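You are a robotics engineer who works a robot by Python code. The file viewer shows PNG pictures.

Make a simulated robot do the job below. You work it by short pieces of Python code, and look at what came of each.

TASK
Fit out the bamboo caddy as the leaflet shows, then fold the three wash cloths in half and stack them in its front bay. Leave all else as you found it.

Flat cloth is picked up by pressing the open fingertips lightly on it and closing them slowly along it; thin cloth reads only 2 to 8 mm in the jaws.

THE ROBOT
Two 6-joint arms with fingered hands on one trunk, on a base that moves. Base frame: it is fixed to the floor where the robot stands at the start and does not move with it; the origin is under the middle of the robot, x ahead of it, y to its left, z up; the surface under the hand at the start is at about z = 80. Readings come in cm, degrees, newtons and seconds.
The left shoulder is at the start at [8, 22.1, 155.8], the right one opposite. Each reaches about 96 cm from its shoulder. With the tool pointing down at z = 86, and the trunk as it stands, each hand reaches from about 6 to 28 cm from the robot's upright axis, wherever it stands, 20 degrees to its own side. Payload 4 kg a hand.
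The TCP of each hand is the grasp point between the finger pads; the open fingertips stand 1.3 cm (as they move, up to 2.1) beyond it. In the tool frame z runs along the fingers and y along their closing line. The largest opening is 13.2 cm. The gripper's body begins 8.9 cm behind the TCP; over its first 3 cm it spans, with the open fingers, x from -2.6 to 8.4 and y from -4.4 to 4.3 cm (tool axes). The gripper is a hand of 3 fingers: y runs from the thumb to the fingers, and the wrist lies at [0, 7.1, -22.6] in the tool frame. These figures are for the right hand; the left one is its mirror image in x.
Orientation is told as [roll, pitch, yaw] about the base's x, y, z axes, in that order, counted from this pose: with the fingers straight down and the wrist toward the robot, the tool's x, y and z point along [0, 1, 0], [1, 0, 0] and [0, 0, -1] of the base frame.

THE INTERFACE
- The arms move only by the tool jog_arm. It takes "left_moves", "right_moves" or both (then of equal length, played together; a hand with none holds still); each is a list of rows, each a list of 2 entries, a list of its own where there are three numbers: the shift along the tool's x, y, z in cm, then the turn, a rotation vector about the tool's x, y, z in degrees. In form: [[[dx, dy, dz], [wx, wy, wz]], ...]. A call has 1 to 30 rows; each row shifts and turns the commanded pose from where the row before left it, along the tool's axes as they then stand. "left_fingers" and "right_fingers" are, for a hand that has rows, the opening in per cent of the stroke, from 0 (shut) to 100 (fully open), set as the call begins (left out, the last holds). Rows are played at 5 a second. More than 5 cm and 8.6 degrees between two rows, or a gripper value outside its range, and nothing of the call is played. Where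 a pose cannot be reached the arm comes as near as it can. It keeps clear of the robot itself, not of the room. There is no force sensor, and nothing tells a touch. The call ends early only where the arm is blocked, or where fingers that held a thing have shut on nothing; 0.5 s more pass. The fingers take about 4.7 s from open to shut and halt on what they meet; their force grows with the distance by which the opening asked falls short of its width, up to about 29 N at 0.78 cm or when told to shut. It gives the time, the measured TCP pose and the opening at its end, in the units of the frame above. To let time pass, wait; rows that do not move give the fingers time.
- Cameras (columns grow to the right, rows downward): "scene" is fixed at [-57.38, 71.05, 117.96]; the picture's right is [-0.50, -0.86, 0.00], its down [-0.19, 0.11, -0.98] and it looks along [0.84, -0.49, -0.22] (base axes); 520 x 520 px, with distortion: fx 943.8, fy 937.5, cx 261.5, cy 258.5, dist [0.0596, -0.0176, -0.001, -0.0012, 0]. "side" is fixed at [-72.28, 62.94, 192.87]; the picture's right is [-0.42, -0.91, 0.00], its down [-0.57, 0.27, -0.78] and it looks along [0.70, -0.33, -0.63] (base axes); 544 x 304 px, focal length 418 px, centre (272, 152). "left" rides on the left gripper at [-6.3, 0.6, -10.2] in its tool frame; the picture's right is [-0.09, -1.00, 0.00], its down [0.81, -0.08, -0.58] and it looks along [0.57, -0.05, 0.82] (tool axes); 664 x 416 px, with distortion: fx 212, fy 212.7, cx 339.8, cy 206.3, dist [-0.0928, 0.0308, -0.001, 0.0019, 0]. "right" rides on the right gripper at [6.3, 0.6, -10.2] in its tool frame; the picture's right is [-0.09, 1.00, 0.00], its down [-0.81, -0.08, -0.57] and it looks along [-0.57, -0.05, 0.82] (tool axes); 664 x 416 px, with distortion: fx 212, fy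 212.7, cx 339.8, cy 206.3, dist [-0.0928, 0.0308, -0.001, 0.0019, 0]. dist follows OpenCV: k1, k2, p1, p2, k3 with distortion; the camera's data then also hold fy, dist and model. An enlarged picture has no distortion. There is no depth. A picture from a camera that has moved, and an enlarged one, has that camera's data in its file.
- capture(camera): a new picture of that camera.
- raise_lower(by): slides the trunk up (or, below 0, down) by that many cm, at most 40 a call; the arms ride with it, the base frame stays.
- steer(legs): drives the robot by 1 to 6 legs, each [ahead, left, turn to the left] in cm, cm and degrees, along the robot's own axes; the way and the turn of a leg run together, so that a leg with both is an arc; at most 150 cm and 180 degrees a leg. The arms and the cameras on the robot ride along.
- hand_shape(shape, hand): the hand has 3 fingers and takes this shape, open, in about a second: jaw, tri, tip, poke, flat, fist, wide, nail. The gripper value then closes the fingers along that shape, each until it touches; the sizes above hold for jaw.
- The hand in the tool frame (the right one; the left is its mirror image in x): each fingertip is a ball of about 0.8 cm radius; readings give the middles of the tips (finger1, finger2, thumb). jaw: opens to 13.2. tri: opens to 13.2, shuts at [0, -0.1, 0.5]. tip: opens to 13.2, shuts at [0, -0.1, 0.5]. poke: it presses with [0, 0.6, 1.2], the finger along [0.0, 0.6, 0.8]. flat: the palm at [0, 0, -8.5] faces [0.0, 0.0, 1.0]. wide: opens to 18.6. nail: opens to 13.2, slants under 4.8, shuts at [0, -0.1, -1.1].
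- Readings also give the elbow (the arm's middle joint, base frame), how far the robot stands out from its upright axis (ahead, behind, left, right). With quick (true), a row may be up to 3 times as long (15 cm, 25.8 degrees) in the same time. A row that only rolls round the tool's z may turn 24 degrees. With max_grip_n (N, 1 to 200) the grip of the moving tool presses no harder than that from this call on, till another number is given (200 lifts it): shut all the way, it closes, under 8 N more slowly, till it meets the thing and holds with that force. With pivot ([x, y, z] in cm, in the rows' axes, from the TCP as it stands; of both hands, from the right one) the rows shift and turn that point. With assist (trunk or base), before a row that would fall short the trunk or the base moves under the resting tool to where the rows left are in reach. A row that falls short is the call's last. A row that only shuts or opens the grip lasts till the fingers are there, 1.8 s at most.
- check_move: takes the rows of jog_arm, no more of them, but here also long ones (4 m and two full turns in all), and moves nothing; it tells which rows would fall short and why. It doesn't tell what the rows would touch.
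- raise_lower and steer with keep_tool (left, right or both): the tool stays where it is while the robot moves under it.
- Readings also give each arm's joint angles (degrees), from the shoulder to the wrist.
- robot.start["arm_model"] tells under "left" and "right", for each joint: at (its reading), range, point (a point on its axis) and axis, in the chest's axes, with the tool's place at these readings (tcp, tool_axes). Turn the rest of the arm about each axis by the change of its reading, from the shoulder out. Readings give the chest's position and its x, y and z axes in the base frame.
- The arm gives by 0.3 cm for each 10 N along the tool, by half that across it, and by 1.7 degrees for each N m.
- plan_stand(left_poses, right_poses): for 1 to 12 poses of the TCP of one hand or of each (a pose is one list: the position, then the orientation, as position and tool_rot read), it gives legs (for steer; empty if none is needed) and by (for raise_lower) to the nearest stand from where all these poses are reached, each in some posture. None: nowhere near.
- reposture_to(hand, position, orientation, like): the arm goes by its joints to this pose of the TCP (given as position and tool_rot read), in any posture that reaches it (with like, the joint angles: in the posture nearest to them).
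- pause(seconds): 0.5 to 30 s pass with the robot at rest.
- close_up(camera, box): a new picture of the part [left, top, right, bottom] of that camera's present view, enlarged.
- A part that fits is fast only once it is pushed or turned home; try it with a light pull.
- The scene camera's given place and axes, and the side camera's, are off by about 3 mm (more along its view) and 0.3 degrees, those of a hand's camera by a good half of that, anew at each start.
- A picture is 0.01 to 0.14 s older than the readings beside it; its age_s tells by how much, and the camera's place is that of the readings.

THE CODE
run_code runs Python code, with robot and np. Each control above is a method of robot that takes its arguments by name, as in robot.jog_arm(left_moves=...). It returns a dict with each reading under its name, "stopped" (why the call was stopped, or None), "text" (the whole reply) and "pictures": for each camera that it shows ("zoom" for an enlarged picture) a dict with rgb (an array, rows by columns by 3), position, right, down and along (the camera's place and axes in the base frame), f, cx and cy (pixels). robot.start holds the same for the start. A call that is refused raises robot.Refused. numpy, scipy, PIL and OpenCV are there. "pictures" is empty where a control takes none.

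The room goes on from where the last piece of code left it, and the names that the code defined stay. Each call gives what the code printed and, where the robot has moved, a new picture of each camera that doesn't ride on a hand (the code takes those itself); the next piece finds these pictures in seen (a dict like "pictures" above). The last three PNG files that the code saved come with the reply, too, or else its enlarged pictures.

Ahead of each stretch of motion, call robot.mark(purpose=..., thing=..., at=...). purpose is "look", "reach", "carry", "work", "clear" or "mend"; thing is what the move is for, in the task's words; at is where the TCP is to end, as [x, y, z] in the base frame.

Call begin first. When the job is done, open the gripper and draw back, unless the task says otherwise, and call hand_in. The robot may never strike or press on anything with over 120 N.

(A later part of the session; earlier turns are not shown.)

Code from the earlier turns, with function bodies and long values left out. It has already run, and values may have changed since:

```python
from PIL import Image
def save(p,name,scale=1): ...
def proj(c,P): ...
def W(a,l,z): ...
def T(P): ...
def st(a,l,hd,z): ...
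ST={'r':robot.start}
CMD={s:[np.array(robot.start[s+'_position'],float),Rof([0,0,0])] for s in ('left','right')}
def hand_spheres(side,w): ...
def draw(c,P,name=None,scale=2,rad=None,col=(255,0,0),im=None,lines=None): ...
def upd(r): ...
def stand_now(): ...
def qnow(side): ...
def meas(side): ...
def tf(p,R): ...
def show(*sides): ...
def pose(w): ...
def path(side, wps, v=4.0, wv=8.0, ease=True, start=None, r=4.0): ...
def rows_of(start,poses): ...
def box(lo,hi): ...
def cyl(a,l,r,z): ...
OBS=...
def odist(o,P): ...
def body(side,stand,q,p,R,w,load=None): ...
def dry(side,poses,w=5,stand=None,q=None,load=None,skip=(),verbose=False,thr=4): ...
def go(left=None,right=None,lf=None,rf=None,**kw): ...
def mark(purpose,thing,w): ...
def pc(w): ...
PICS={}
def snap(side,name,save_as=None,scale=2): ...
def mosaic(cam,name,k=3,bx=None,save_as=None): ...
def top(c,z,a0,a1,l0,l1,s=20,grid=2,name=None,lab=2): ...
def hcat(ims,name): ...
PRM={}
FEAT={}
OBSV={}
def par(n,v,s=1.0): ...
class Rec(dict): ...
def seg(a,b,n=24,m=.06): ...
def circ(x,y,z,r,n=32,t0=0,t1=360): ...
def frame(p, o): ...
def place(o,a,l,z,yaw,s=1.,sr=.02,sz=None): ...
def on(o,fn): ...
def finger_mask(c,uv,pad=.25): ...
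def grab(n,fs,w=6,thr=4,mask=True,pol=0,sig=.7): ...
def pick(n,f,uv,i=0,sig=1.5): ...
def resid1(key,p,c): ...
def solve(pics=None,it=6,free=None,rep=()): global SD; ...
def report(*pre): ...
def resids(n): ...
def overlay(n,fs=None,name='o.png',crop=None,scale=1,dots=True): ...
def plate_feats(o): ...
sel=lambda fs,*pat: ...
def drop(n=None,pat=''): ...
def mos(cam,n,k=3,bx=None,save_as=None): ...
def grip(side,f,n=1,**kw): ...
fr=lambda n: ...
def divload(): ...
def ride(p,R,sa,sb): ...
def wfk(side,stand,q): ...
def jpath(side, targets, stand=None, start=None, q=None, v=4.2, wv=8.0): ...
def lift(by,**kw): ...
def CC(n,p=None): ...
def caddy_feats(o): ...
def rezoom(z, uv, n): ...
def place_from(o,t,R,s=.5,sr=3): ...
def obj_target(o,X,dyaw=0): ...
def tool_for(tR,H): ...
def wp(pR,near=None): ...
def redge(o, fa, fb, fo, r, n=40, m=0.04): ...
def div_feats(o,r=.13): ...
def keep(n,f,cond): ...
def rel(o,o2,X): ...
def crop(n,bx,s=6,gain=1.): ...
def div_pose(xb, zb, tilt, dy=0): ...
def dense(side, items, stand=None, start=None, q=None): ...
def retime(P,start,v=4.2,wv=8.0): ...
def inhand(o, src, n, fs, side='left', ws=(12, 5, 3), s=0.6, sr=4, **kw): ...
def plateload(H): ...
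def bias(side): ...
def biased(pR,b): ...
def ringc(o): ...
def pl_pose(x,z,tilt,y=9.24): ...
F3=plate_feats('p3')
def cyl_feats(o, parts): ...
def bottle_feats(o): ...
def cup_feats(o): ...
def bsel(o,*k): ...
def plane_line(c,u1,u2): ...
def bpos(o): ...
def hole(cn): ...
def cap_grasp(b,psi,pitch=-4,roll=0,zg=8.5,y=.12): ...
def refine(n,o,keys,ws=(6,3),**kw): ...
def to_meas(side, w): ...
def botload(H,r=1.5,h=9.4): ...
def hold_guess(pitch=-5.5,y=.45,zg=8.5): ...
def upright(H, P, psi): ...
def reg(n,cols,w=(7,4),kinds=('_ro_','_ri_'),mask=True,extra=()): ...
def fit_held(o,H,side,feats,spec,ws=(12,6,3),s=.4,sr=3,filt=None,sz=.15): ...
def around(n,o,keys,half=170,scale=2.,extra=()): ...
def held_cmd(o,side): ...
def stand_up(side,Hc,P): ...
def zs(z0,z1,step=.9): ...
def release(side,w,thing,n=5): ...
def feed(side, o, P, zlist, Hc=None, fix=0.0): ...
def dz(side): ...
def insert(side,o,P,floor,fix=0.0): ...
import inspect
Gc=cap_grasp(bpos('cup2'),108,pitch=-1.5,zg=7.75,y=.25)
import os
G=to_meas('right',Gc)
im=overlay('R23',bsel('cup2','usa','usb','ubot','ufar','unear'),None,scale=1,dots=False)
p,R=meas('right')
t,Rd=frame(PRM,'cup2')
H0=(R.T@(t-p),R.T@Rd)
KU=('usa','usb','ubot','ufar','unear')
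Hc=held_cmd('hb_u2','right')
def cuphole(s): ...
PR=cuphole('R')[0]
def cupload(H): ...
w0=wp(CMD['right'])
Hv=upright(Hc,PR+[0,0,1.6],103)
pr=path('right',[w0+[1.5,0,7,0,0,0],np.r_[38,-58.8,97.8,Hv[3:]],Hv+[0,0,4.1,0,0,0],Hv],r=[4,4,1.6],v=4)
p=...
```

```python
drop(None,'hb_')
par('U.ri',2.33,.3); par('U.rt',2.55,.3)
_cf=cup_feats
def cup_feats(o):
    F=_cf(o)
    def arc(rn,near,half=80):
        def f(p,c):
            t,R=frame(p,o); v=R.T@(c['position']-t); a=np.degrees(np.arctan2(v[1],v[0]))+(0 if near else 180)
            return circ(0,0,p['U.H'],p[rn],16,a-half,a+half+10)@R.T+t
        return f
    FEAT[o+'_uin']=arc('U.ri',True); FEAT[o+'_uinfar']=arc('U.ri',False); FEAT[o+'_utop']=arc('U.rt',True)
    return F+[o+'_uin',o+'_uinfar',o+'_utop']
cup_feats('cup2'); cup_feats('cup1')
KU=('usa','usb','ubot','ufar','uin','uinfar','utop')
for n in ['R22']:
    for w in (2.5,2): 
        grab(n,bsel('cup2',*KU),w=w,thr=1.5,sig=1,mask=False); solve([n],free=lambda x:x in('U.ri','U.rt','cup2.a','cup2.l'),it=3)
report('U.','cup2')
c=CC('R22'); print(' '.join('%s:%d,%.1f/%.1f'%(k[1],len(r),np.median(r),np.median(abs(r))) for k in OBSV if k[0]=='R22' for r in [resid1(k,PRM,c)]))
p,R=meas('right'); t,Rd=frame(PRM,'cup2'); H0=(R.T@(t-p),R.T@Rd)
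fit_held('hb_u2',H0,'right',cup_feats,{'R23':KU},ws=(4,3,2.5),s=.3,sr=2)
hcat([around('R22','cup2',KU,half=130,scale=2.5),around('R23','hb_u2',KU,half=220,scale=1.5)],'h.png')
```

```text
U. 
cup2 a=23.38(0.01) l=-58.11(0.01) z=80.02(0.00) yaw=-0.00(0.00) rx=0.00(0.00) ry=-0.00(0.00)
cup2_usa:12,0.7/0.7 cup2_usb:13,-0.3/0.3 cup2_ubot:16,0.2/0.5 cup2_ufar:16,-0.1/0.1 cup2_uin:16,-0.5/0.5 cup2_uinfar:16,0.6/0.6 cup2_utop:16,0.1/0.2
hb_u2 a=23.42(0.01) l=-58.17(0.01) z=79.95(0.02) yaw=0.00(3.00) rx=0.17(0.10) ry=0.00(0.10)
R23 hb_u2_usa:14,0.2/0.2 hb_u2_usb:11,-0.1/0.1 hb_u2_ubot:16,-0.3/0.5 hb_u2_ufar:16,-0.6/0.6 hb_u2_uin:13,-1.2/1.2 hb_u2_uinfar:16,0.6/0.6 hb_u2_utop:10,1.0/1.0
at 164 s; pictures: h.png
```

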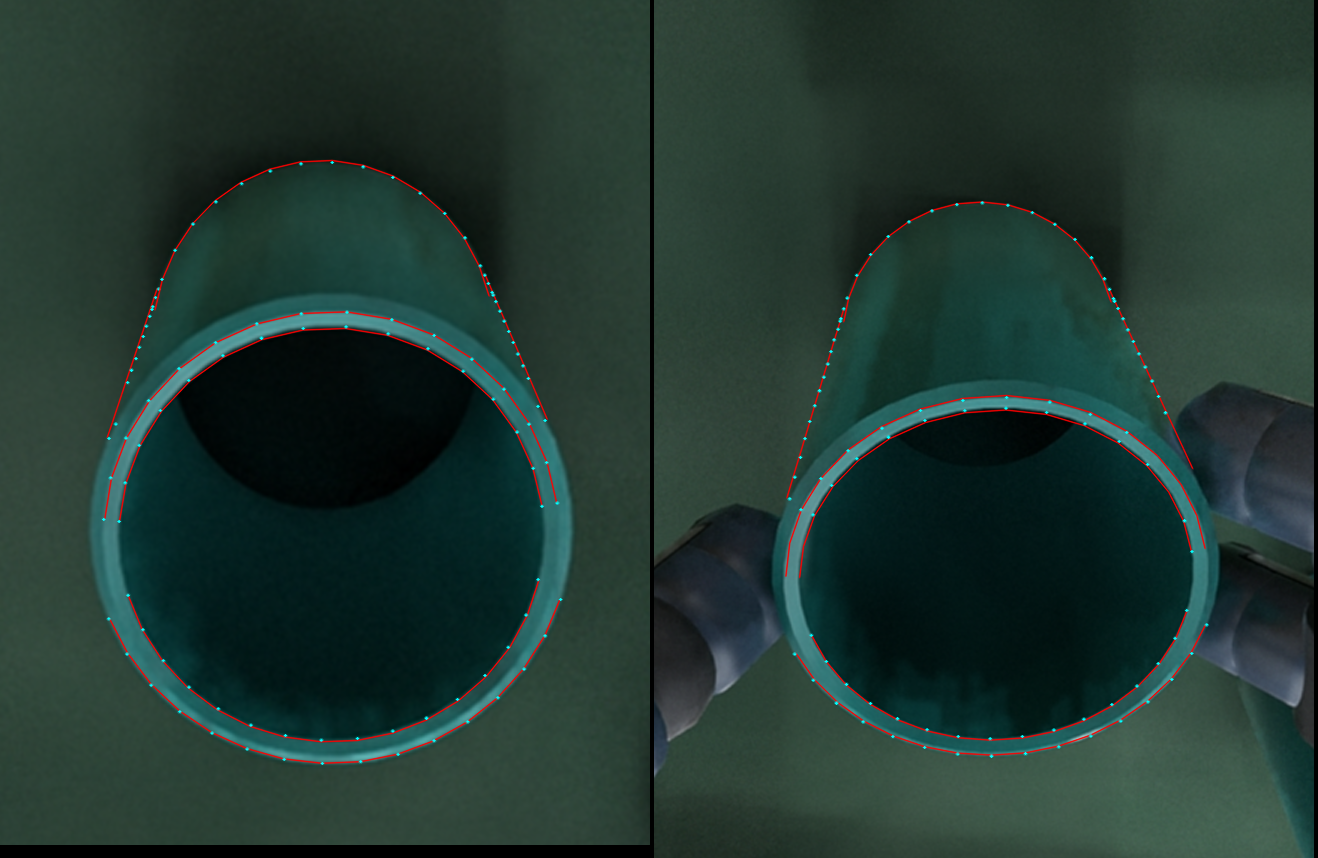

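```python
Hc=held_cmd('hb_u2','right'); p,R=meas('right'); t,Rd=frame(PRM,'hb_u2'); Hm=(R.T@(t-p),R.T@Rd)
w0=wp(CMD['right']); Hv=upright(Hc,PR+[0,0,1.6],103); print(w0,Hv)
pr=path('right',[w0+[1.,0,7,0,0,0],np.r_[38,-58.8,97.8,Hv[3:]],Hv+[0,0,4.3,0,0,0],Hv],r=[4,4,1.8],v=4)
dry('right',pr,w=4.7,load=cupload(Hc),skip=('cup2',))
mark('carry','teal tumbler',Hv-[0,0,4.8,0,0,0])
go(right=pr); OBS.pop('cup2',None)
show('right')
mos('right','R24',3)
drop(None,'hb_')
fit_held('hb_u2',Hm,'right',cup_feats,{'R24':KU},ws=(8,4,3,2.5),s=.3,sr=3)
im=overlay('R24',bsel('hb_u2',*KU)+['p3_cupR','p3_cupL']+[f for f in F3 if 'slot' in f],None,scale=1)
Image.fromarray(im).resize((1400,893)).save('r24.png')
```

```text
[ 23.38 -58.52  88.07 108.3   -1.7    0.1 ] [ 64.77 -59.72  93.7  103.    -1.75   0.26]
right n 15 ikerr 0.00 margin (11.1, 2, 2) maxdq 9 qend [  -8.   23.   73.  -37.  -86. -106.] {'table': (1.3, 0, 39), 'cadF': (3.6, 6, 34), 'cadR': (1.1, 14, 33), 'blue': (2.0, 13, 30), 'divider': (1.6, 13, 39), 'plate': (1.5, 14, 30)}
right meas [ 64.93 -59.51  93.88 103.1   -1.7    0.3 ] cmd [ 64.77 -59.72  93.7  103.    -1.75   0.26] w 4.67 q [  -8.3   22.5   75.2  -36.9  -87.1 -106.6]
t 168.6 stopped None stand [  6.94 -28.32 149.07] -10.2
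hb_u2 a=64.84(0.01) l=-59.40(0.01) z=85.62(0.02) yaw=-5.09(3.00) rx=0.43(0.10) ry=-0.01(0.11)
R24 hb_u2_usa:14,0.1/0.1 hb_u2_usb:11,-0.2/0.2 hb_u2_ubot:16,-0.0/0.5 hb_u2_ufar:16,-0.9/1.1 hb_u2_uin:13,-1.0/1.0 hb_u2_uinfar:16,0.4/0.4 hb_u2_utop:11,1.2/1.2
at 169 s; pictures: scene, side, r24.png
```

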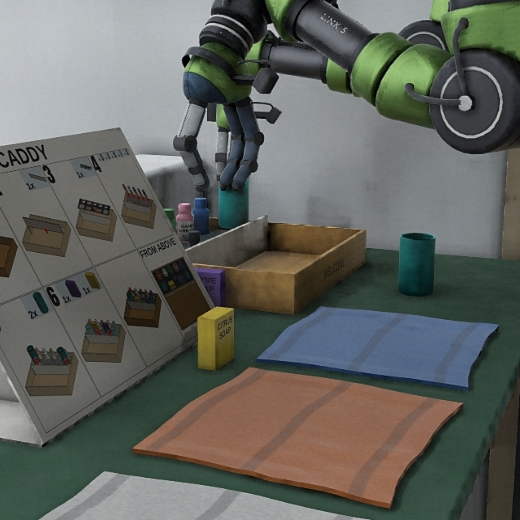

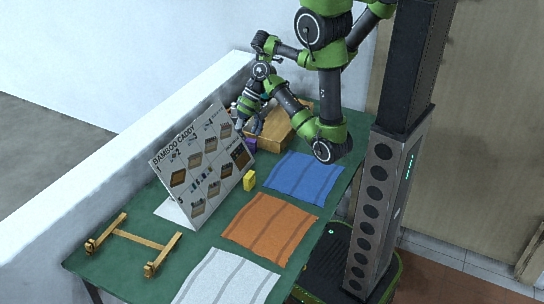

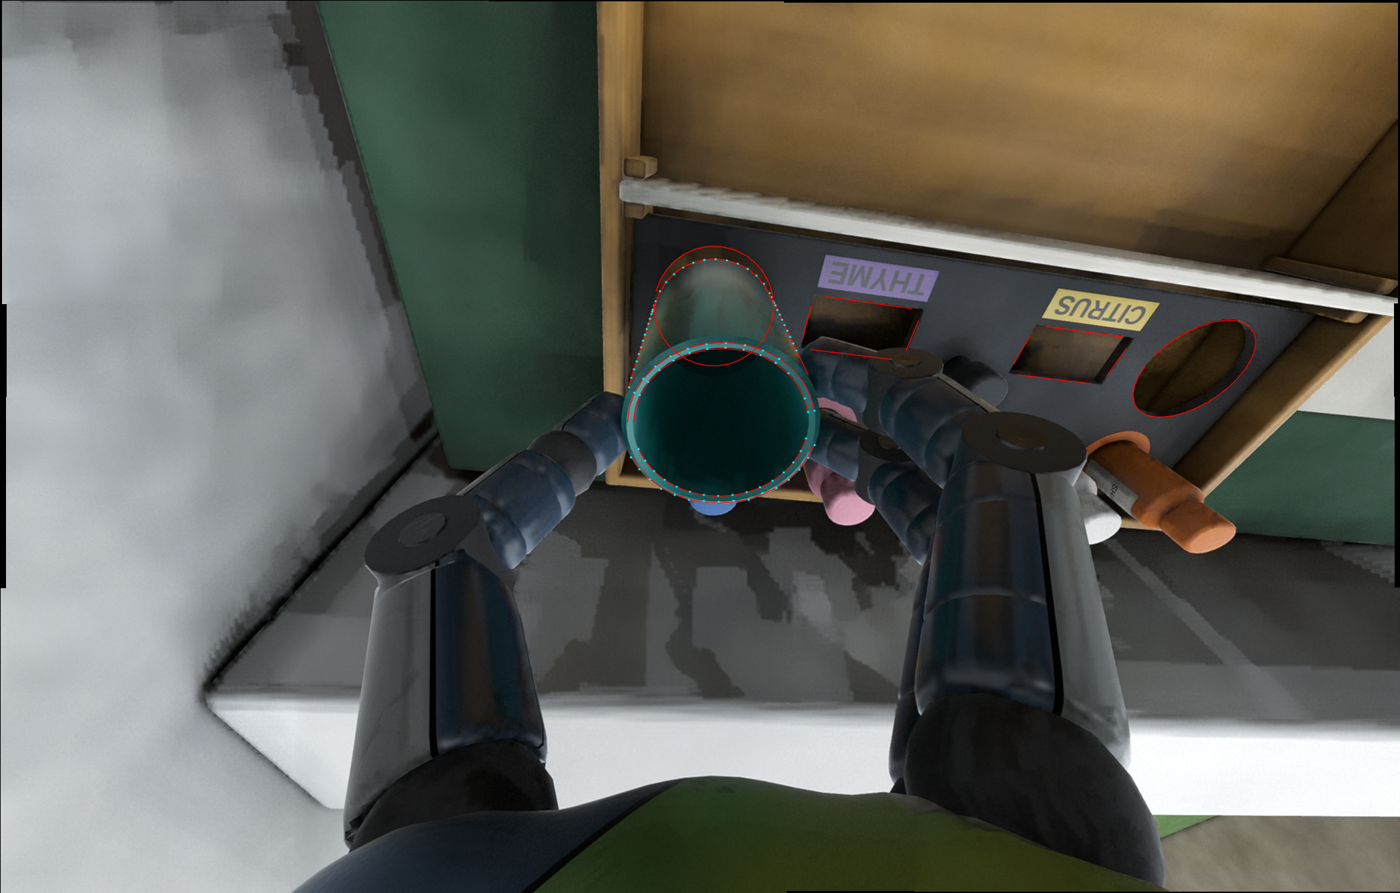

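```python
print([f for f in F3 if 'slot' in f or 'lab' in f or 'cup' in f])
ex=[f for f in F3 if 'lab' in f or 'slotL' in f]+['p3_cupL']
reg('R24',[],extra=ex,w=(5,3))
print([round(PRM['R24.%d'%i],3) for i in range(6)])
fit_held('hb_u2',Hm,'right',cup_feats,{'R24':KU},ws=(3,2.5),s=.3,sr=3)
im=overlay('R24',bsel('hb_u2',*KU)+['p3_cupR']+ex,None,crop=(900,300,1500,800),scale=2); Image.fromarray(im).save('h.png'); print(PR)
```

```text
['p3_cupL', 'p3_labLh0', 'p3_labLv0', 'p3_slotLh0', 'p3_slotLv0', 'p3_labLh1', 'p3_labLv1', 'p3_slotLh1', 'p3_slotLv1', 'p3_cupR', 'p3_labRh0', 'p3_labRv0', 'p3_slotRh0', 'p3_slotRv0', 'p3_labRh1', 'p3_labRv1', 'p3_slotRh1', 'p3_slotRv1']
[np.float64(0.008), np.float64(-0.026), np.float64(0.004), np.float64(0.119), np.float64(0.07), np.float64(-0.001)]
hb_u2 a=64.86(0.01) l=-59.41(0.01) z=85.62(0.02) yaw=-5.08(3.00) rx=0.55(0.10) ry=-0.05(0.11)
R24 hb_u2_usa:14,0.1/0.1 hb_u2_usb:11,-0.2/0.2 hb_u2_ubot:16,-0.0/0.5 hb_u2_ufar:16,-0.9/1.1 hb_u2_uin:13,-1.1/1.1 hb_u2_uinfar:16,0.4/0.4 hb_u2_utop:11,1.2/1.2
[ 64.82 -59.38  83.98]
at 169 s; pictures: h.png
```

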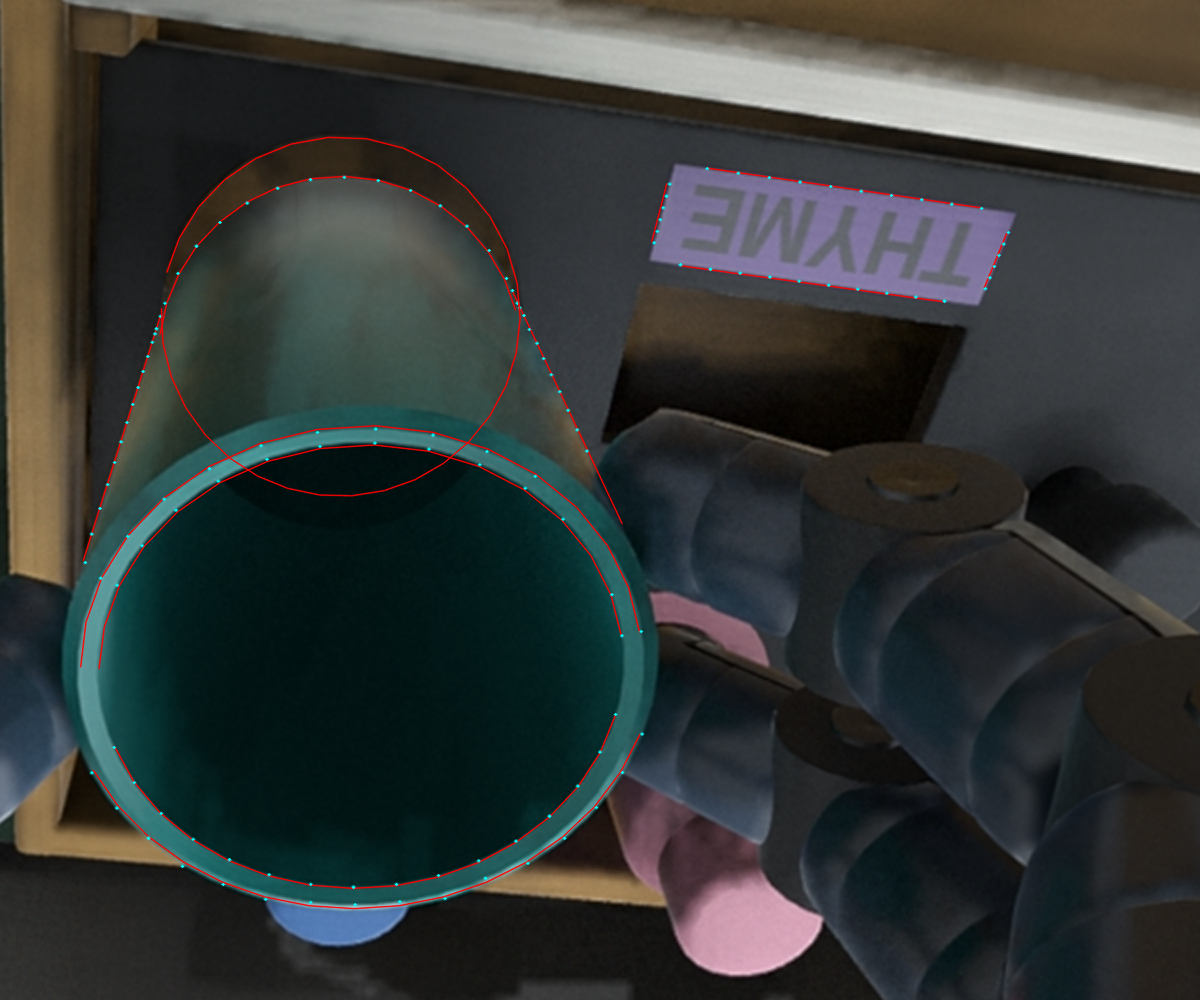

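```python
mark('carry','teal tumbler',wp(CMD['right'])-[0,0,4.95,0,0,0])
rest,d0=insert('right','hb_u2',PR,80.66)
ld=dz('right')-d0
if abs(ld)<.1:
    go(right=rest); print('load at floor',round(dz('right')-d0,2))
show('right')
Hm2=Hm
mos('right','R25',3)
drop(None,'hb_'); reg('R25',[],extra=ex,w=(5,3))
fit_held('hb_u2',Hm,'right',cup_feats,{'R25':('usa','usb','ufar','uin','uinfar','utop')},ws=(5,3,2.5),s=.3,sr=1)
im=overlay('R25',bsel('hb_u2',*KU)+['p3_cupR']+ex,None,scale=1); Image.fromarray(im).resize((1400,893)).save('r25.png')
```

```text
load at entry 0.09 w 4.67
load at floor 0.11
right meas [ 64.88 -59.53  89.03 103.1   -1.7    0.3 ] cmd [ 64.75 -59.69  88.74 103.    -1.75   0.26] w 4.67 q [  -8.3   22.9   66.6  -37.5  -80.5 -101.6]
t 171.5 stopped None stand [  6.94 -28.33 149.07] -10.2
hb_u2 a=64.82(0.03) l=-59.46(0.02) z=80.86(0.02) yaw=-5.07(3.00) rx=0.55(0.16) ry=0.05(0.13)
R25 hb_u2_usa:14,0.2/0.2 hb_u2_usb:11,-0.1/0.2 hb_u2_ufar:16,-0.6/0.6 hb_u2_uin:14,-1.2/1.2 hb_u2_uinfar:16,0.7/0.7 hb_u2_utop:12,1.2/1.2
at 171 s; pictures: scene, side, r25.png
```

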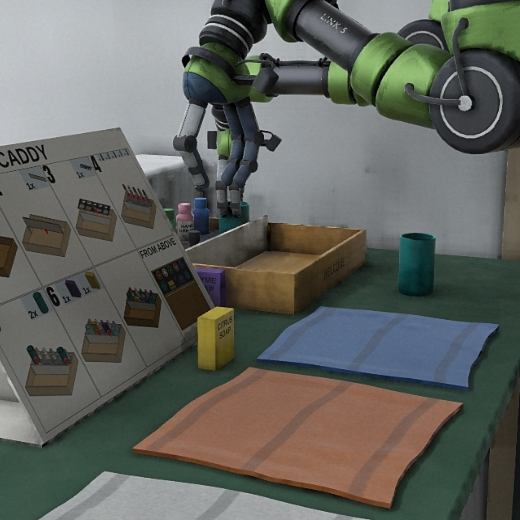

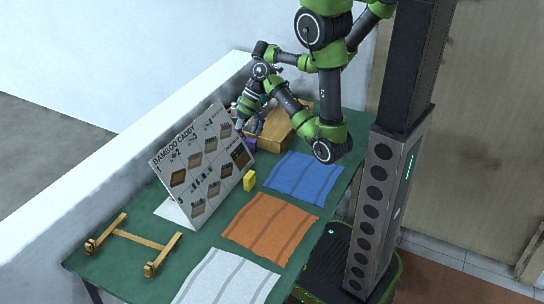

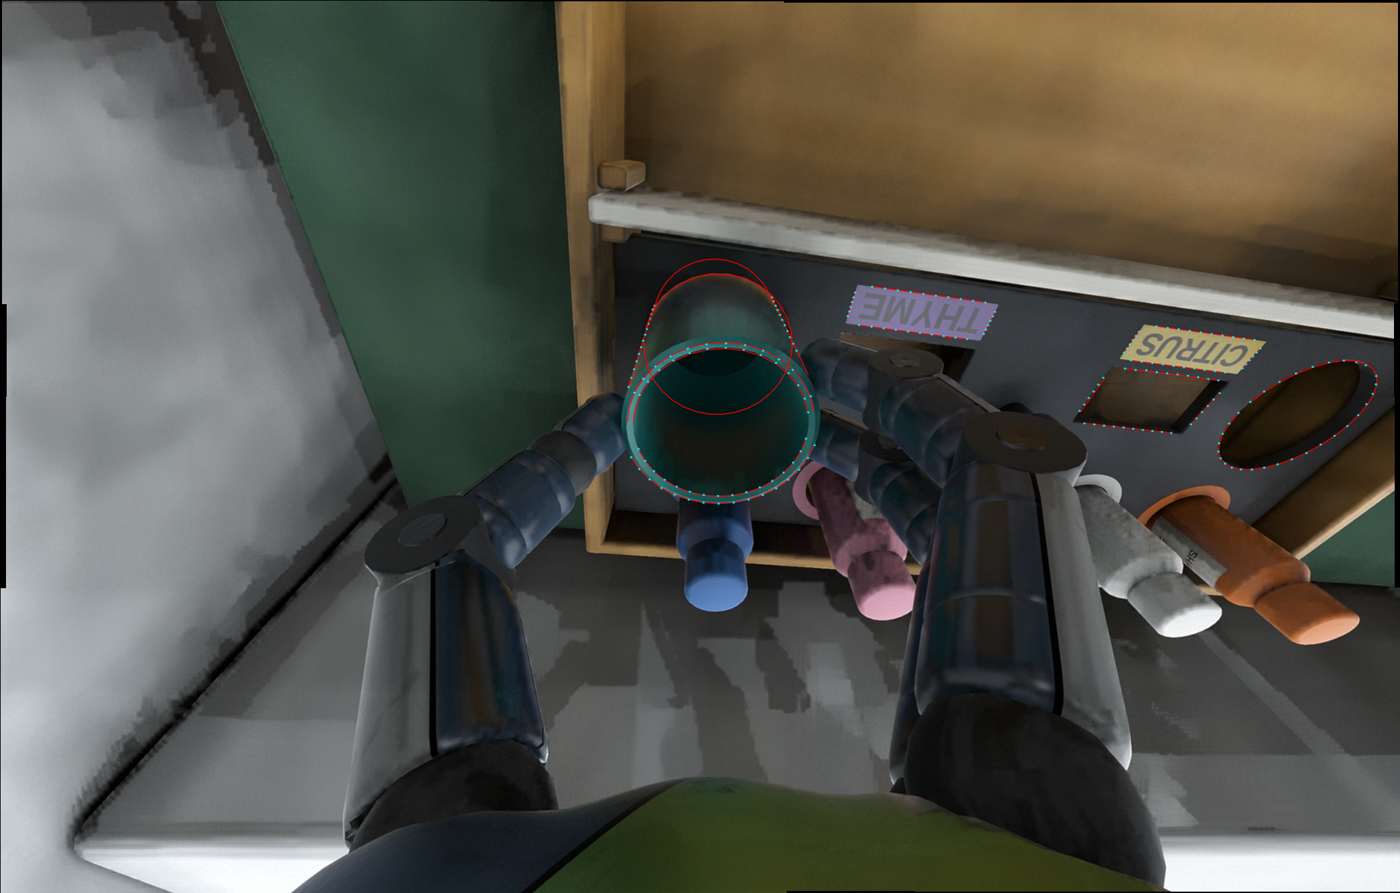

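```python
OBS['cupR']=box(62.1,67.5,-62.1,-56.7,80,89.65) if 'box' in globals() else None
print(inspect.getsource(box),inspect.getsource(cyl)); print(OBS['cupR'])
w0=wp(CMD['right']); PL=cuphole('L')[0]
for psi in (115,125,135):
    Gc=cap_grasp(bpos('cup1'),psi,pitch=-1.5,zg=7.7,y=.05)
    pr=path('right',[w0+[0,0,5.5,0,0,0],Gc+[0,0,6,0,0,0],Gc],r=[3,3],v=4)
    q=dry('right',pr,w=6.8,skip=('cupR',))
    for ps2 in (100,110,120):
        Hv=upright(Hm,PL+[0,0,1.6],ps2)
        p2=path('right',[Gc+[1.,0,7,0,0,0],np.r_[39,-44,97.8,(Hv[3:]+Gc[3:])/2],Hv+[0,0,4.3,0,0,0],Hv,Hv-[0,0,4.9,0,0,0]],r=[4,4,1.8,1],v=4,start=pose(Gc))
        dry('right',p2,w=6.5,q=q,load=cupload(Hm),skip=('cup1','plate','table'))
```

```text
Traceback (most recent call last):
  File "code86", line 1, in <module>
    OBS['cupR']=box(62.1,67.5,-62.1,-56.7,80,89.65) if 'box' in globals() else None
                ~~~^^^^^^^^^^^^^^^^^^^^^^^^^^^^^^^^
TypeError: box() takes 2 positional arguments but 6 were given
at 171 s; pictures: none, as the robot has not moved
```

```python
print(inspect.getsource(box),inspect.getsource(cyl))
OBS['cupR']=('b',np.array([62.1,-62.1,80]),np.array([67.5,-56.7,89.65]))
w0=wp(CMD['right']); PL=cuphole('L')[0]
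for psi in (115,125,135):
    Gc=cap_grasp(bpos('cup1'),psi,pitch=-1.5,zg=7.7,y=.05)
    pr=path('right',[w0+[0,0,5.5,0,0,0],Gc+[0,0,6,0,0,0],Gc],r=[3,3],v=4)
    q=dry('right',pr,w=6.8,skip=('cupR',))
    for ps2 in (100,110,120):
        Hv=upright(Hm,PL+[0,0,1.6],ps2)
        p2=path('right',[Gc+[1.,0,7,0,0,0],np.r_[39,-44,97.8,(Hv[3:]+Gc[3:])/2],Hv+[0,0,4.3,0,0,0],Hv,Hv-[0,0,4.9,0,0,0]],r=[4,4,1.8,1],v=4,start=pose(Gc))
        dry('right',p2,w=6.5,q=q,load=cupload(Hm),skip=('cup1','plate','table'))
```

```text
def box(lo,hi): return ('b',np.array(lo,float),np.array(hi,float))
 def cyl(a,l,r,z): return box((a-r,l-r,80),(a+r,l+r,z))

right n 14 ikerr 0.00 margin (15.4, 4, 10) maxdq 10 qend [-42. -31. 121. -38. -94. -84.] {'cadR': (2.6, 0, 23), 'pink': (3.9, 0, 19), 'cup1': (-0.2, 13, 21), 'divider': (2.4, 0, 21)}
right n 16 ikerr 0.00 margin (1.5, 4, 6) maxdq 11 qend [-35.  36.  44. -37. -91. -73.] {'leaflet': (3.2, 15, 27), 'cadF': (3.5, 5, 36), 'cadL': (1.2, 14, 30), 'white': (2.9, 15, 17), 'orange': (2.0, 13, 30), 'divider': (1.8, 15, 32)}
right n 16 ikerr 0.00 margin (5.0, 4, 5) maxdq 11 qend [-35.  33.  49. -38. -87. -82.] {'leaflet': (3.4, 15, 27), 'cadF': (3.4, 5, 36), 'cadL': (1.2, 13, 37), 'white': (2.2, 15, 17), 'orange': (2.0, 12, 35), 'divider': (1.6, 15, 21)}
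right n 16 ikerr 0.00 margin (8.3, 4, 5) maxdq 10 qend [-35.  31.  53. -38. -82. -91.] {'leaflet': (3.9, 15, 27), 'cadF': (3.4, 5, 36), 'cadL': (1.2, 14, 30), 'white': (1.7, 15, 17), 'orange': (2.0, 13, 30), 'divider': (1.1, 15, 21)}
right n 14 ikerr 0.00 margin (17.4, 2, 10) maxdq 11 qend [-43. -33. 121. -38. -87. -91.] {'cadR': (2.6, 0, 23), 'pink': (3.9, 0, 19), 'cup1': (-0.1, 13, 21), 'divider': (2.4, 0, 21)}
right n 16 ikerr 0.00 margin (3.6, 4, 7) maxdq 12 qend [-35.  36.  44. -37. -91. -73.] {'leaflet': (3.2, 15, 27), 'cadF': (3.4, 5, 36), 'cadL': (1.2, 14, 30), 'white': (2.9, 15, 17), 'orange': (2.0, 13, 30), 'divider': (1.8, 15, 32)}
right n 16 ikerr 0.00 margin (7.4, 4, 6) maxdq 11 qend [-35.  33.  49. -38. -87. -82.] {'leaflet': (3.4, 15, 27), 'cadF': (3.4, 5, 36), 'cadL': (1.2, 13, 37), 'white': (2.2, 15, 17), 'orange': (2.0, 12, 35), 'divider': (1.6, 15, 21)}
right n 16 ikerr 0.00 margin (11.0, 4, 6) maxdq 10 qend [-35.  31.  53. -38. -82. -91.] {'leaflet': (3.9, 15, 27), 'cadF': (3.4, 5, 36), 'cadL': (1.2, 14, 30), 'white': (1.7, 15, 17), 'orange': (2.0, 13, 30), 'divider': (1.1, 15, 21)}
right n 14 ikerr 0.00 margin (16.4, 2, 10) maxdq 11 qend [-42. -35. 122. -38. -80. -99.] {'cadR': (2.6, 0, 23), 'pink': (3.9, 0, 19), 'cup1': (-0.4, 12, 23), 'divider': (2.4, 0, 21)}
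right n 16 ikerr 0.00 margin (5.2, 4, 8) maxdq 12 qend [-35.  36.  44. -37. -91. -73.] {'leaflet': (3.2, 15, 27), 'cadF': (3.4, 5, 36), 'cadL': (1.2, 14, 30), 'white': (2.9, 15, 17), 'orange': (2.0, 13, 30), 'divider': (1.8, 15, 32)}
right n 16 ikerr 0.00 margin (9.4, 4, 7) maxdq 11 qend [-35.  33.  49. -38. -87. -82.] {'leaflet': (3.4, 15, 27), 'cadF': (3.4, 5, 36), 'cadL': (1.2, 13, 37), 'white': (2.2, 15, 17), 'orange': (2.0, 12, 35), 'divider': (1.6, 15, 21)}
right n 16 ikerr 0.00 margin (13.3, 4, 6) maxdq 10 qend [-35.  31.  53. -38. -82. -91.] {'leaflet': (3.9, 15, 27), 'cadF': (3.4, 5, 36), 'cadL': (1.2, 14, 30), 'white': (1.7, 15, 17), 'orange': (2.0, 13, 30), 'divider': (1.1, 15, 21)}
at 171 s; pictures: none, as the robot has not moved
```

```python
w0=wp(CMD['right'])
mark('carry','teal tumbler',w0-[0,0,.15,0,0,0])
go(right=[pose(w0-[0,0,.15,0,0,0])])
release('right',6.8,'teal tumbler',n=4); print(ST['r']['right_grip_width'])
w0=wp(CMD['right'])
Gc=cap_grasp(bpos('cup1'),122,pitch=-1.5,zg=7.7,y=.05); G=Gc+[-.12,-.2,-.15,0,0,0]
pr=path('right',[w0+[0,0,5.5,0,0,0],G+[0,0,6.5,0,0,0],G],r=[3,3],v=4)
mark('reach','teal tumbler',Gc)
go(right=pr); show('right'); print(Gc)
mos('right','R26',3)
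im=overlay('R26',bsel('cup1',*KU),None,scale=1); Image.fromarray(im).resize((1400,893)).save('r26.png')
```

```text
6.75
right meas [ 29.   -47.82  88.3  122.    -1.6   -0.1 ] cmd [ 28.9  -48.02  88.05 122.    -1.5    0.  ] w 6.75 q [-42.7 -32.7 121.7 -38.4 -89.5 -88.9]
t 177.5 stopped None stand [  6.72 -28.32 149.06] -10.2
[ 29.02 -47.82  88.2  122.    -1.5    0.  ]
at 178 s; pictures: scene, side, r26.png
```

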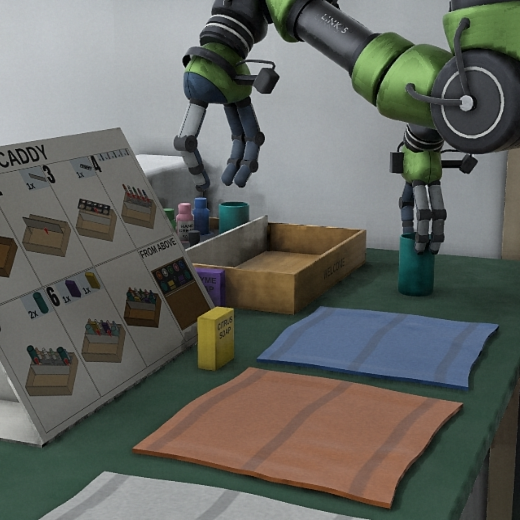

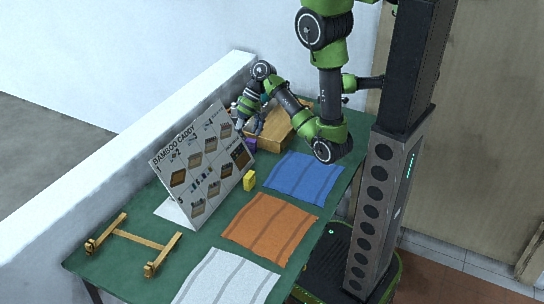

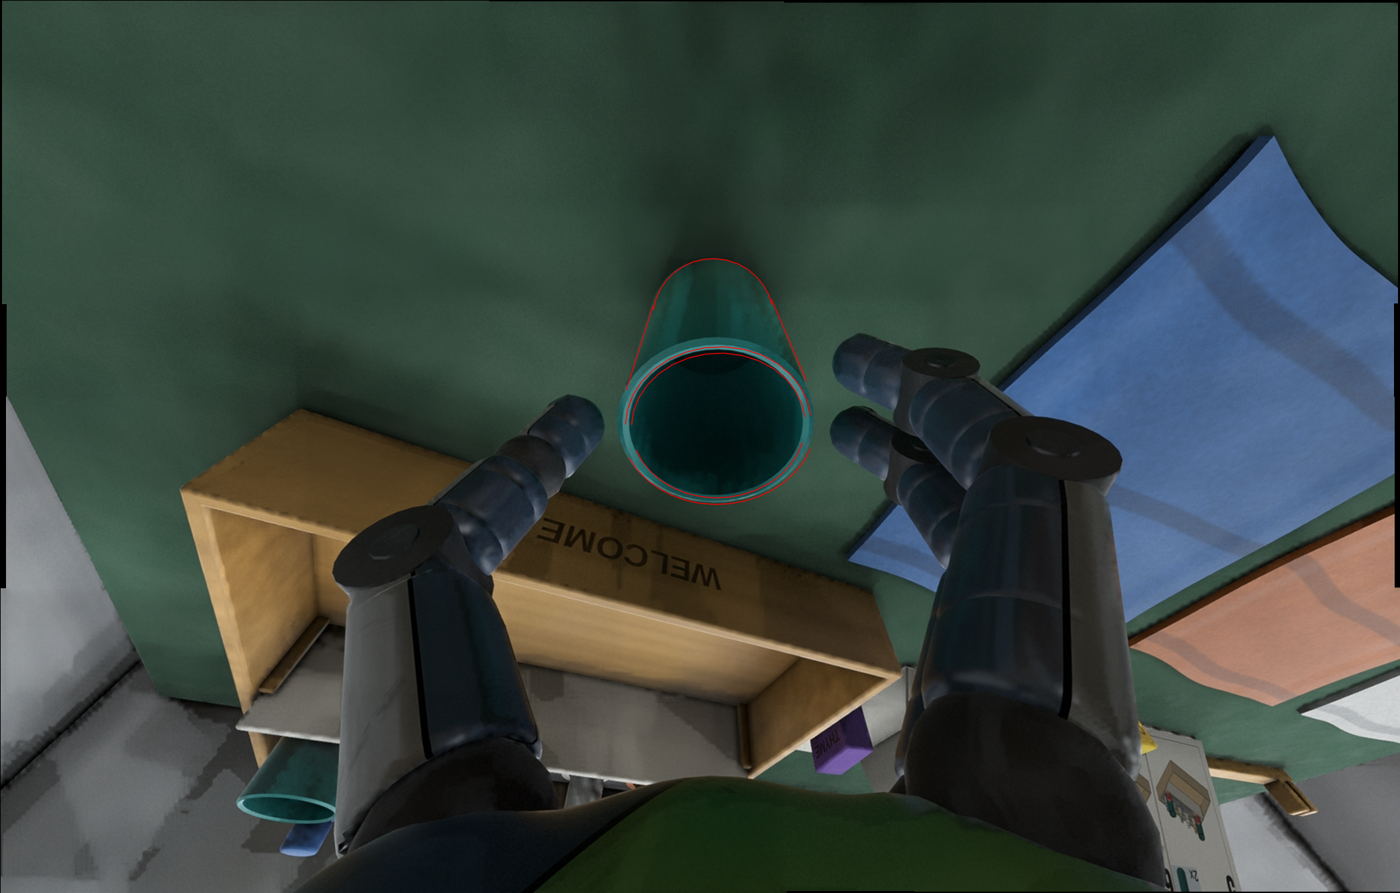

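```python
grip('right',0,1,max_grip_n=9); print(ST['r']['right_grip_width'])
w0=wp(CMD['right']); Hv=upright(Hc,PL+[0,0,1.6],110)
pr=path('right',[w0+[.5,0,7.5,0,0,0],np.r_[39,-44,97.9,(Hv[3:]+w0[3:])/2],Hv+[0,0,4.3,0,0,0],Hv],r=[4,4,1.8],v=4)
dry('right',pr,w=4.7,load=cupload(Hc),skip=('cup1',))
r=robot.check_move(right_moves=rows_of(CMD['right'],pr)); print(r['text'][:400])
```

```text
4.77
right n 15 ikerr 0.00 margin (6.7, 4, 6) maxdq 11 qend [-35.  32.  60. -38. -94. -88.] {'table': (1.2, 0, 38), 'cadF': (3.6, 5, 36), 'cadL': (1.2, 14, 37), 'orange': (2.0, 13, 30), 'divider': (1.8, 14, 39), 'plate': (1.5, 14, 30)}
every row is in reach
right fingertips at the last pose, as now bent (base frame): [[68.8, 13.7, 93.6], [70.0, 15.7, 93.5], [74.8, 11.3, 93.5]]
at 179 s; pictures: scene, side
```

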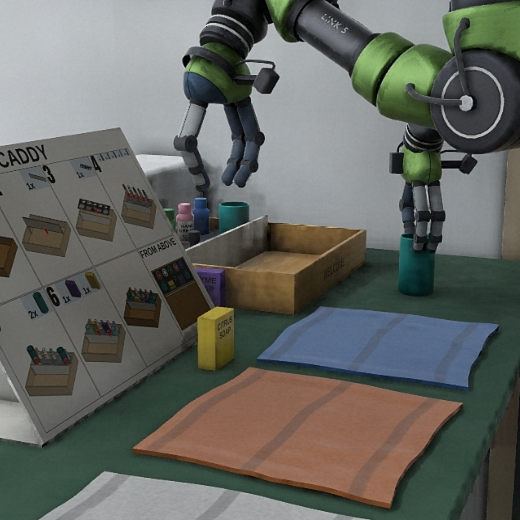

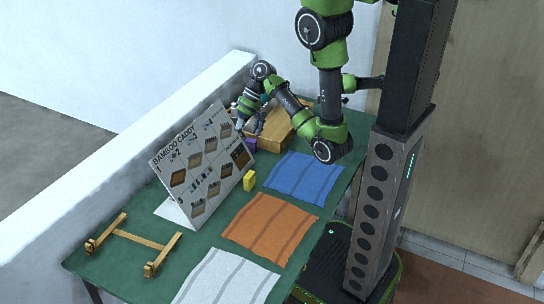

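```python
mark('carry','teal tumbler',Hv-[0,0,4.9,0,0,0])
go(right=pr); OBS.pop('cup1',None)
show('right')
mos('right','R27',3)
drop(None,'hb_')
fit_held('hb_u1',Hm,'right',cup_feats,{'R27':KU},ws=(8,4,3,2.5),s=.3,sr=3)
ex2=[f for f in F3 if 'lab' in f or 'slotR' in f]
im=overlay('R27',bsel('hb_u1',*KU)+['p3_cupR','p3_cupL']+[f for f in F3 if 'slot' in f or 'lab' in f],None,scale=1)
Image.fromarray(im).resize((1400,893)).save('r27.png'); print(PL)
```

```text
right meas [ 65.11 -33.6   93.96 109.9   -1.8    0.3 ] cmd [ 64.94 -33.79  93.71 110.    -1.75   0.26] w 4.8 q [-35.   31.1  61.7 -38.2 -95.4 -88.1]
t 183.4 stopped None stand [  6.95 -28.22 149.07] -10.2
hb_u1 a=64.82(0.01) l=-33.55(0.01) z=85.67(0.02) yaw=1.71(3.00) rx=-1.08(0.11) ry=-0.57(0.12)
R27 hb_u1_usa:14,0.2/0.2 hb_u1_usb:11,-0.1/0.1 hb_u1_ubot:15,-0.0/0.5 hb_u1_ufar:16,-0.6/0.9 hb_u1_uin:14,-0.9/0.9 hb_u1_uinfar:16,0.5/0.5 hb_u1_utop:13,1.2/1.2
[ 64.95 -33.44  84.  ]
at 183 s; pictures: scene, side, r27.png
```

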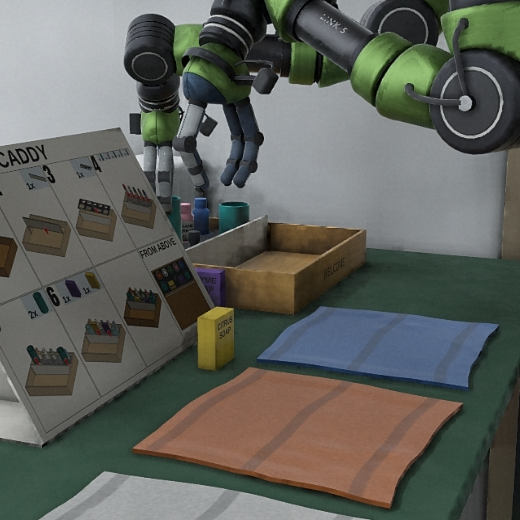

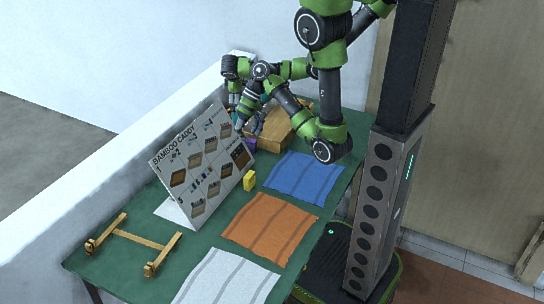

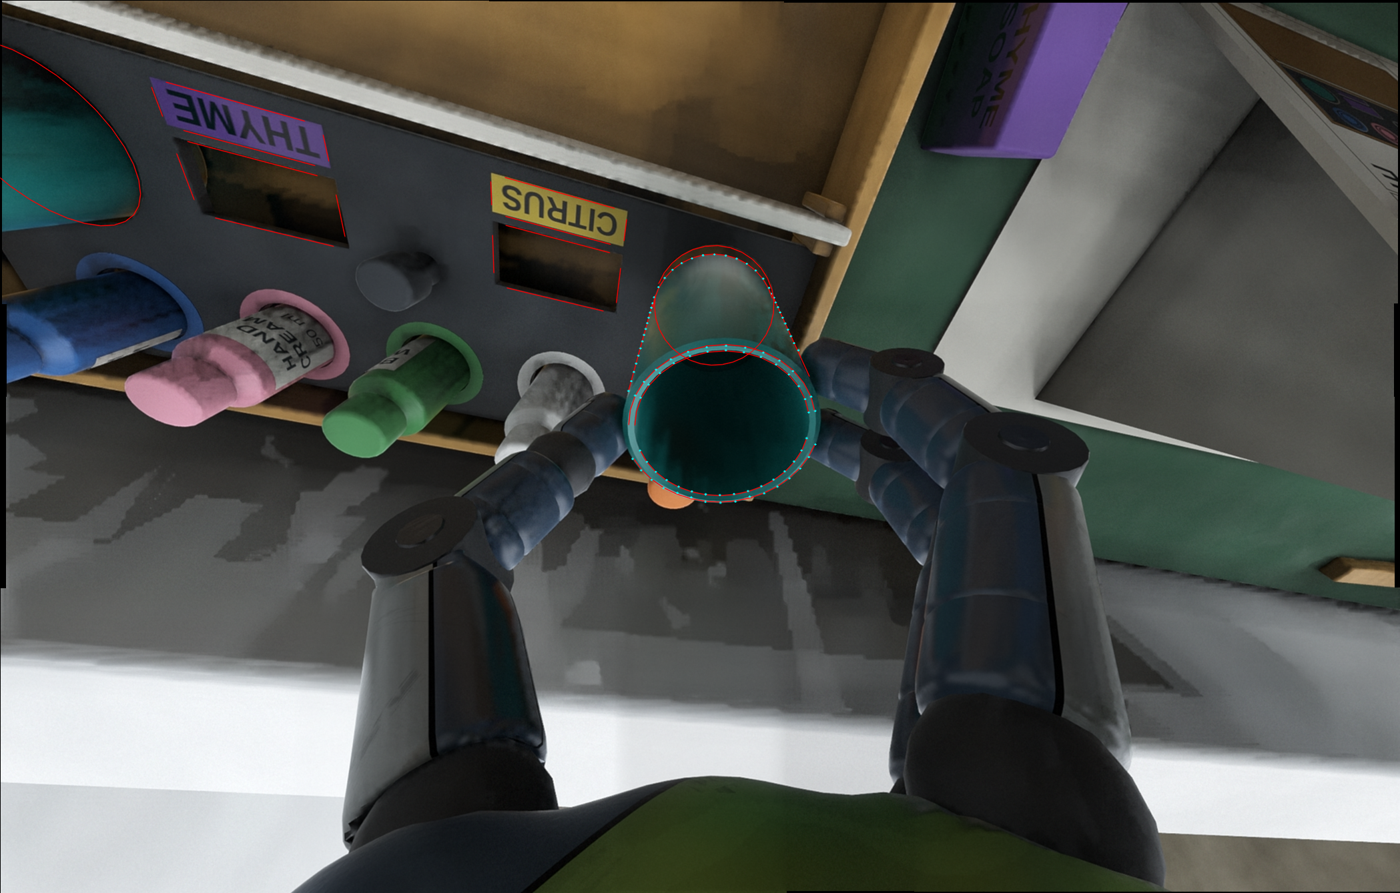

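```python
ex3=[f for f in F3 if 'lab' in f or 'slot' in f]
reg('R27',['pink','green'],extra=ex3,w=(5,3),kinds=('_ro_',))
print([round(PRM['R27.%d'%i],3) for i in range(6)])
fit_held('hb_u1',Hm,'right',cup_feats,{'R27':KU},ws=(3,2.5),s=.3,sr=3)
p,R=meas('right'); t,Rd=frame(PRM,'hb_u1'); Hm1=(R.T@(t-p),R.T@Rd)
mark('carry','teal tumbler',wp(CMD['right'])-[0,0,5.05,0,0,0])
rest,d0=insert('right','hb_u1',PL,80.6)
ld=dz('right')-d0
if abs(ld)<.13:
    go(right=rest); print('load at floor',round(dz('right')-d0,2))
show('right')
mos('right','R28',3)
drop(None,'hb_'); reg('R28',['pink','green'],extra=ex3,w=(5,3),kinds=('_ro_',))
fit_held('hb_u1',Hm1,'right',cup_feats,{'R28':('usa','usb','ufar','uin','uinfar','utop')},ws=(5,3,2.5),s=.3,sr=1)
im=overlay('R28',bsel('hb_u1',*KU)+['p3_cupL']+ex3,None,scale=1); Image.fromarray(im).resize((1400,893)).save('r28.png')
```

```text
[np.float64(0.032), np.float64(-0.017), np.float64(-0.006), np.float64(0.11), np.float64(0.115), np.float64(0.093)]
hb_u1 a=64.84(0.01) l=-33.56(0.01) z=85.68(0.02) yaw=1.71(3.00) rx=-0.96(0.10) ry=-0.67(0.11)
R27 hb_u1_usa:14,0.1/0.1 hb_u1_usb:11,-0.1/0.1 hb_u1_ubot:14,0.0/0.4 hb_u1_ufar:16,-0.7/0.9 hb_u1_uin:14,-1.0/1.0 hb_u1_uinfar:16,0.5/0.5 hb_u1_utop:12,1.2/1.2
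load at entry 0.05 w 4.77
load at floor 0.14
right meas [ 65.18 -33.5   89.02 109.9   -1.8    0.3 ] cmd [ 65.   -33.71  88.64 110.    -1.75   0.26] w 4.77 q [-35.   33.   50.2 -38.  -87.9 -82.1]
t 186.1 stopped None stand [  6.89 -28.22 149.08] -10.2
hb_u1 a=64.97(0.03) l=-33.49(0.02) z=80.89(0.02) yaw=1.80(3.00) rx=-0.06(0.17) ry=-0.62(0.14)
R28 hb_u1_usa:13,0.2/1.0 hb_u1_usb:9,-0.4/1.1 hb_u1_ufar:13,-0.2/0.6 hb_u1_uin:10,-0.0/0.7 hb_u1_uinfar:9,0.2/1.3 hb_u1_utop:6,-0.5/0.8
at 186 s; pictures: scene, side, r28.png
```

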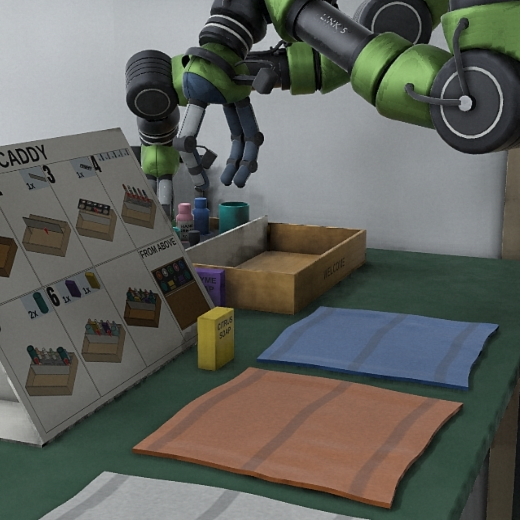

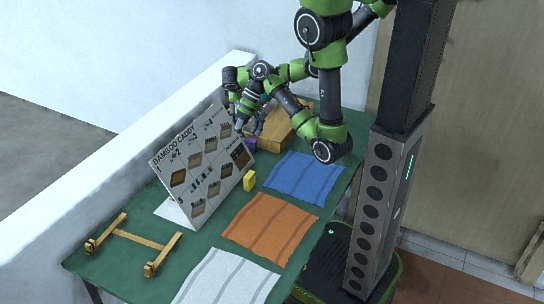

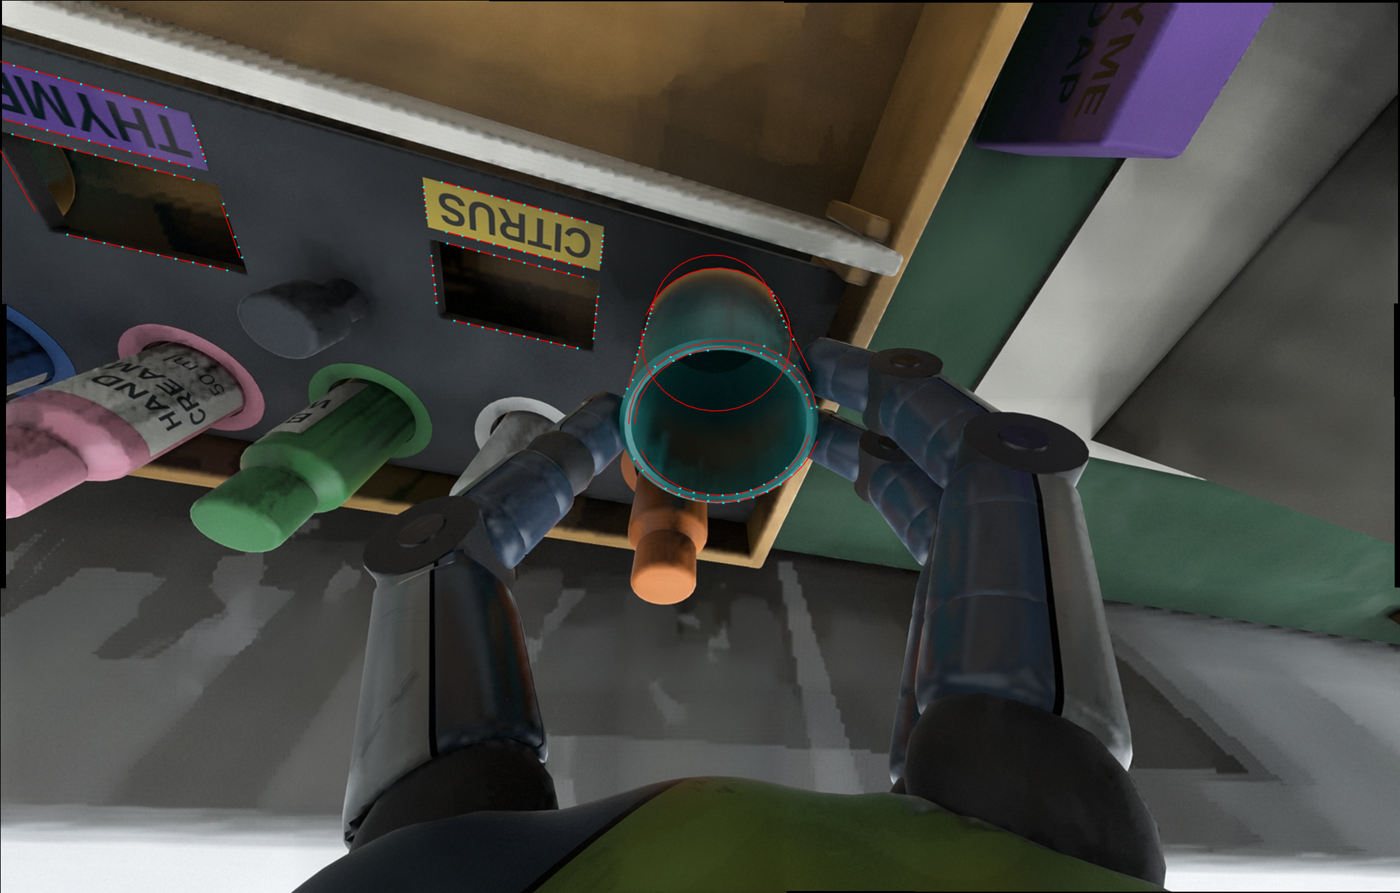

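```python
mos('left','L29',3); mos('scene','C12',3)
save(PICS['L29'],'l29.png',.67)
ims=[]
for n in ['L6','L20','L12','C12','S0','R1','L29','R27','R26','L13','L14','L16']:
    c=CC(n)
    for nm,P in (('y',(43.3,-5.9,83.4)),('p',(53.2,-24.6,83.4))):
        uv=proj(c,W(*P)); Hh,Ww=c['rgb'].shape[:2]; d=np.linalg.norm(W(*P)-c['position'])
        print(n,nm,uv.round(0),(Ww,Hh),round(d,1),'px/cm %.1f'%(c['f']/d))
```

```text
L6 y [ 675. -711.] (1796, 1095) 39.6 px/cm 16.1
L6 p [889. 240.] (1796, 1095) 33.9 px/cm 18.8
L20 y [431. 304.] (1206, 961) 23.8 px/cm 26.7
L20 p [1163.  244.] (1206, 961) 25.8 px/cm 24.7
L12 y [278. 793.] (2091, 1061) 54.4 px/cm 11.7
L12 p [560. 696.] (2091, 1061) 35.9 px/cm 17.7
C12 y [ 648. 1009.] (1558, 1562) 113.3 px/cm 25.0
C12 p [626. 873.] (1558, 1562) 133.6 px/cm 21.2
S0 y [798. 679.] (1398, 1174) 160.7 px/cm 10.4
S0 p [805. 543.] (1398, 1174) 176.8 px/cm 9.4
R1 y [1582.  729.] (1796, 1095) 68.1 px/cm 9.3
R1 p [1278.  771.] (1796, 1095) 57.5 px/cm 11.1
L29 y [1161.  327.] (2098, 1339) 29.4 px/cm 21.7
L29 p [858. 632.] (2098, 1339) 36.3 px/cm 17.5
R27 y [2588. -229.] (2098, 1339) 39.3 px/cm 16.2
R27 p [1532.   81.] (2098, 1339) 24.1 px/cm 26.4
R26 y [1640. 1060.] (2098, 1339) 51.5 px/cm 12.3
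R26 p [1256. 1076.] (2098, 1339) 42.6 px/cm 14.9
L13 y [184. 856.] (2091, 1061) 52.9 px/cm 12.0
L13 p [486. 759.] (2091, 1061) 33.8 px/cm 18.8
L14 y [119. 895.] (2091, 1061) 52.4 px/cm 12.1
L14 p [434. 797.] (2091, 1061) 32.9 px/cm 19.3
L16 y [674. 947.] (1206, 961) 44.2 px/cm 14.4
L16 p [985. 781.] (1206, 961) 35.4 px/cm 18.0
at 186 s; pictures: l29.png
```

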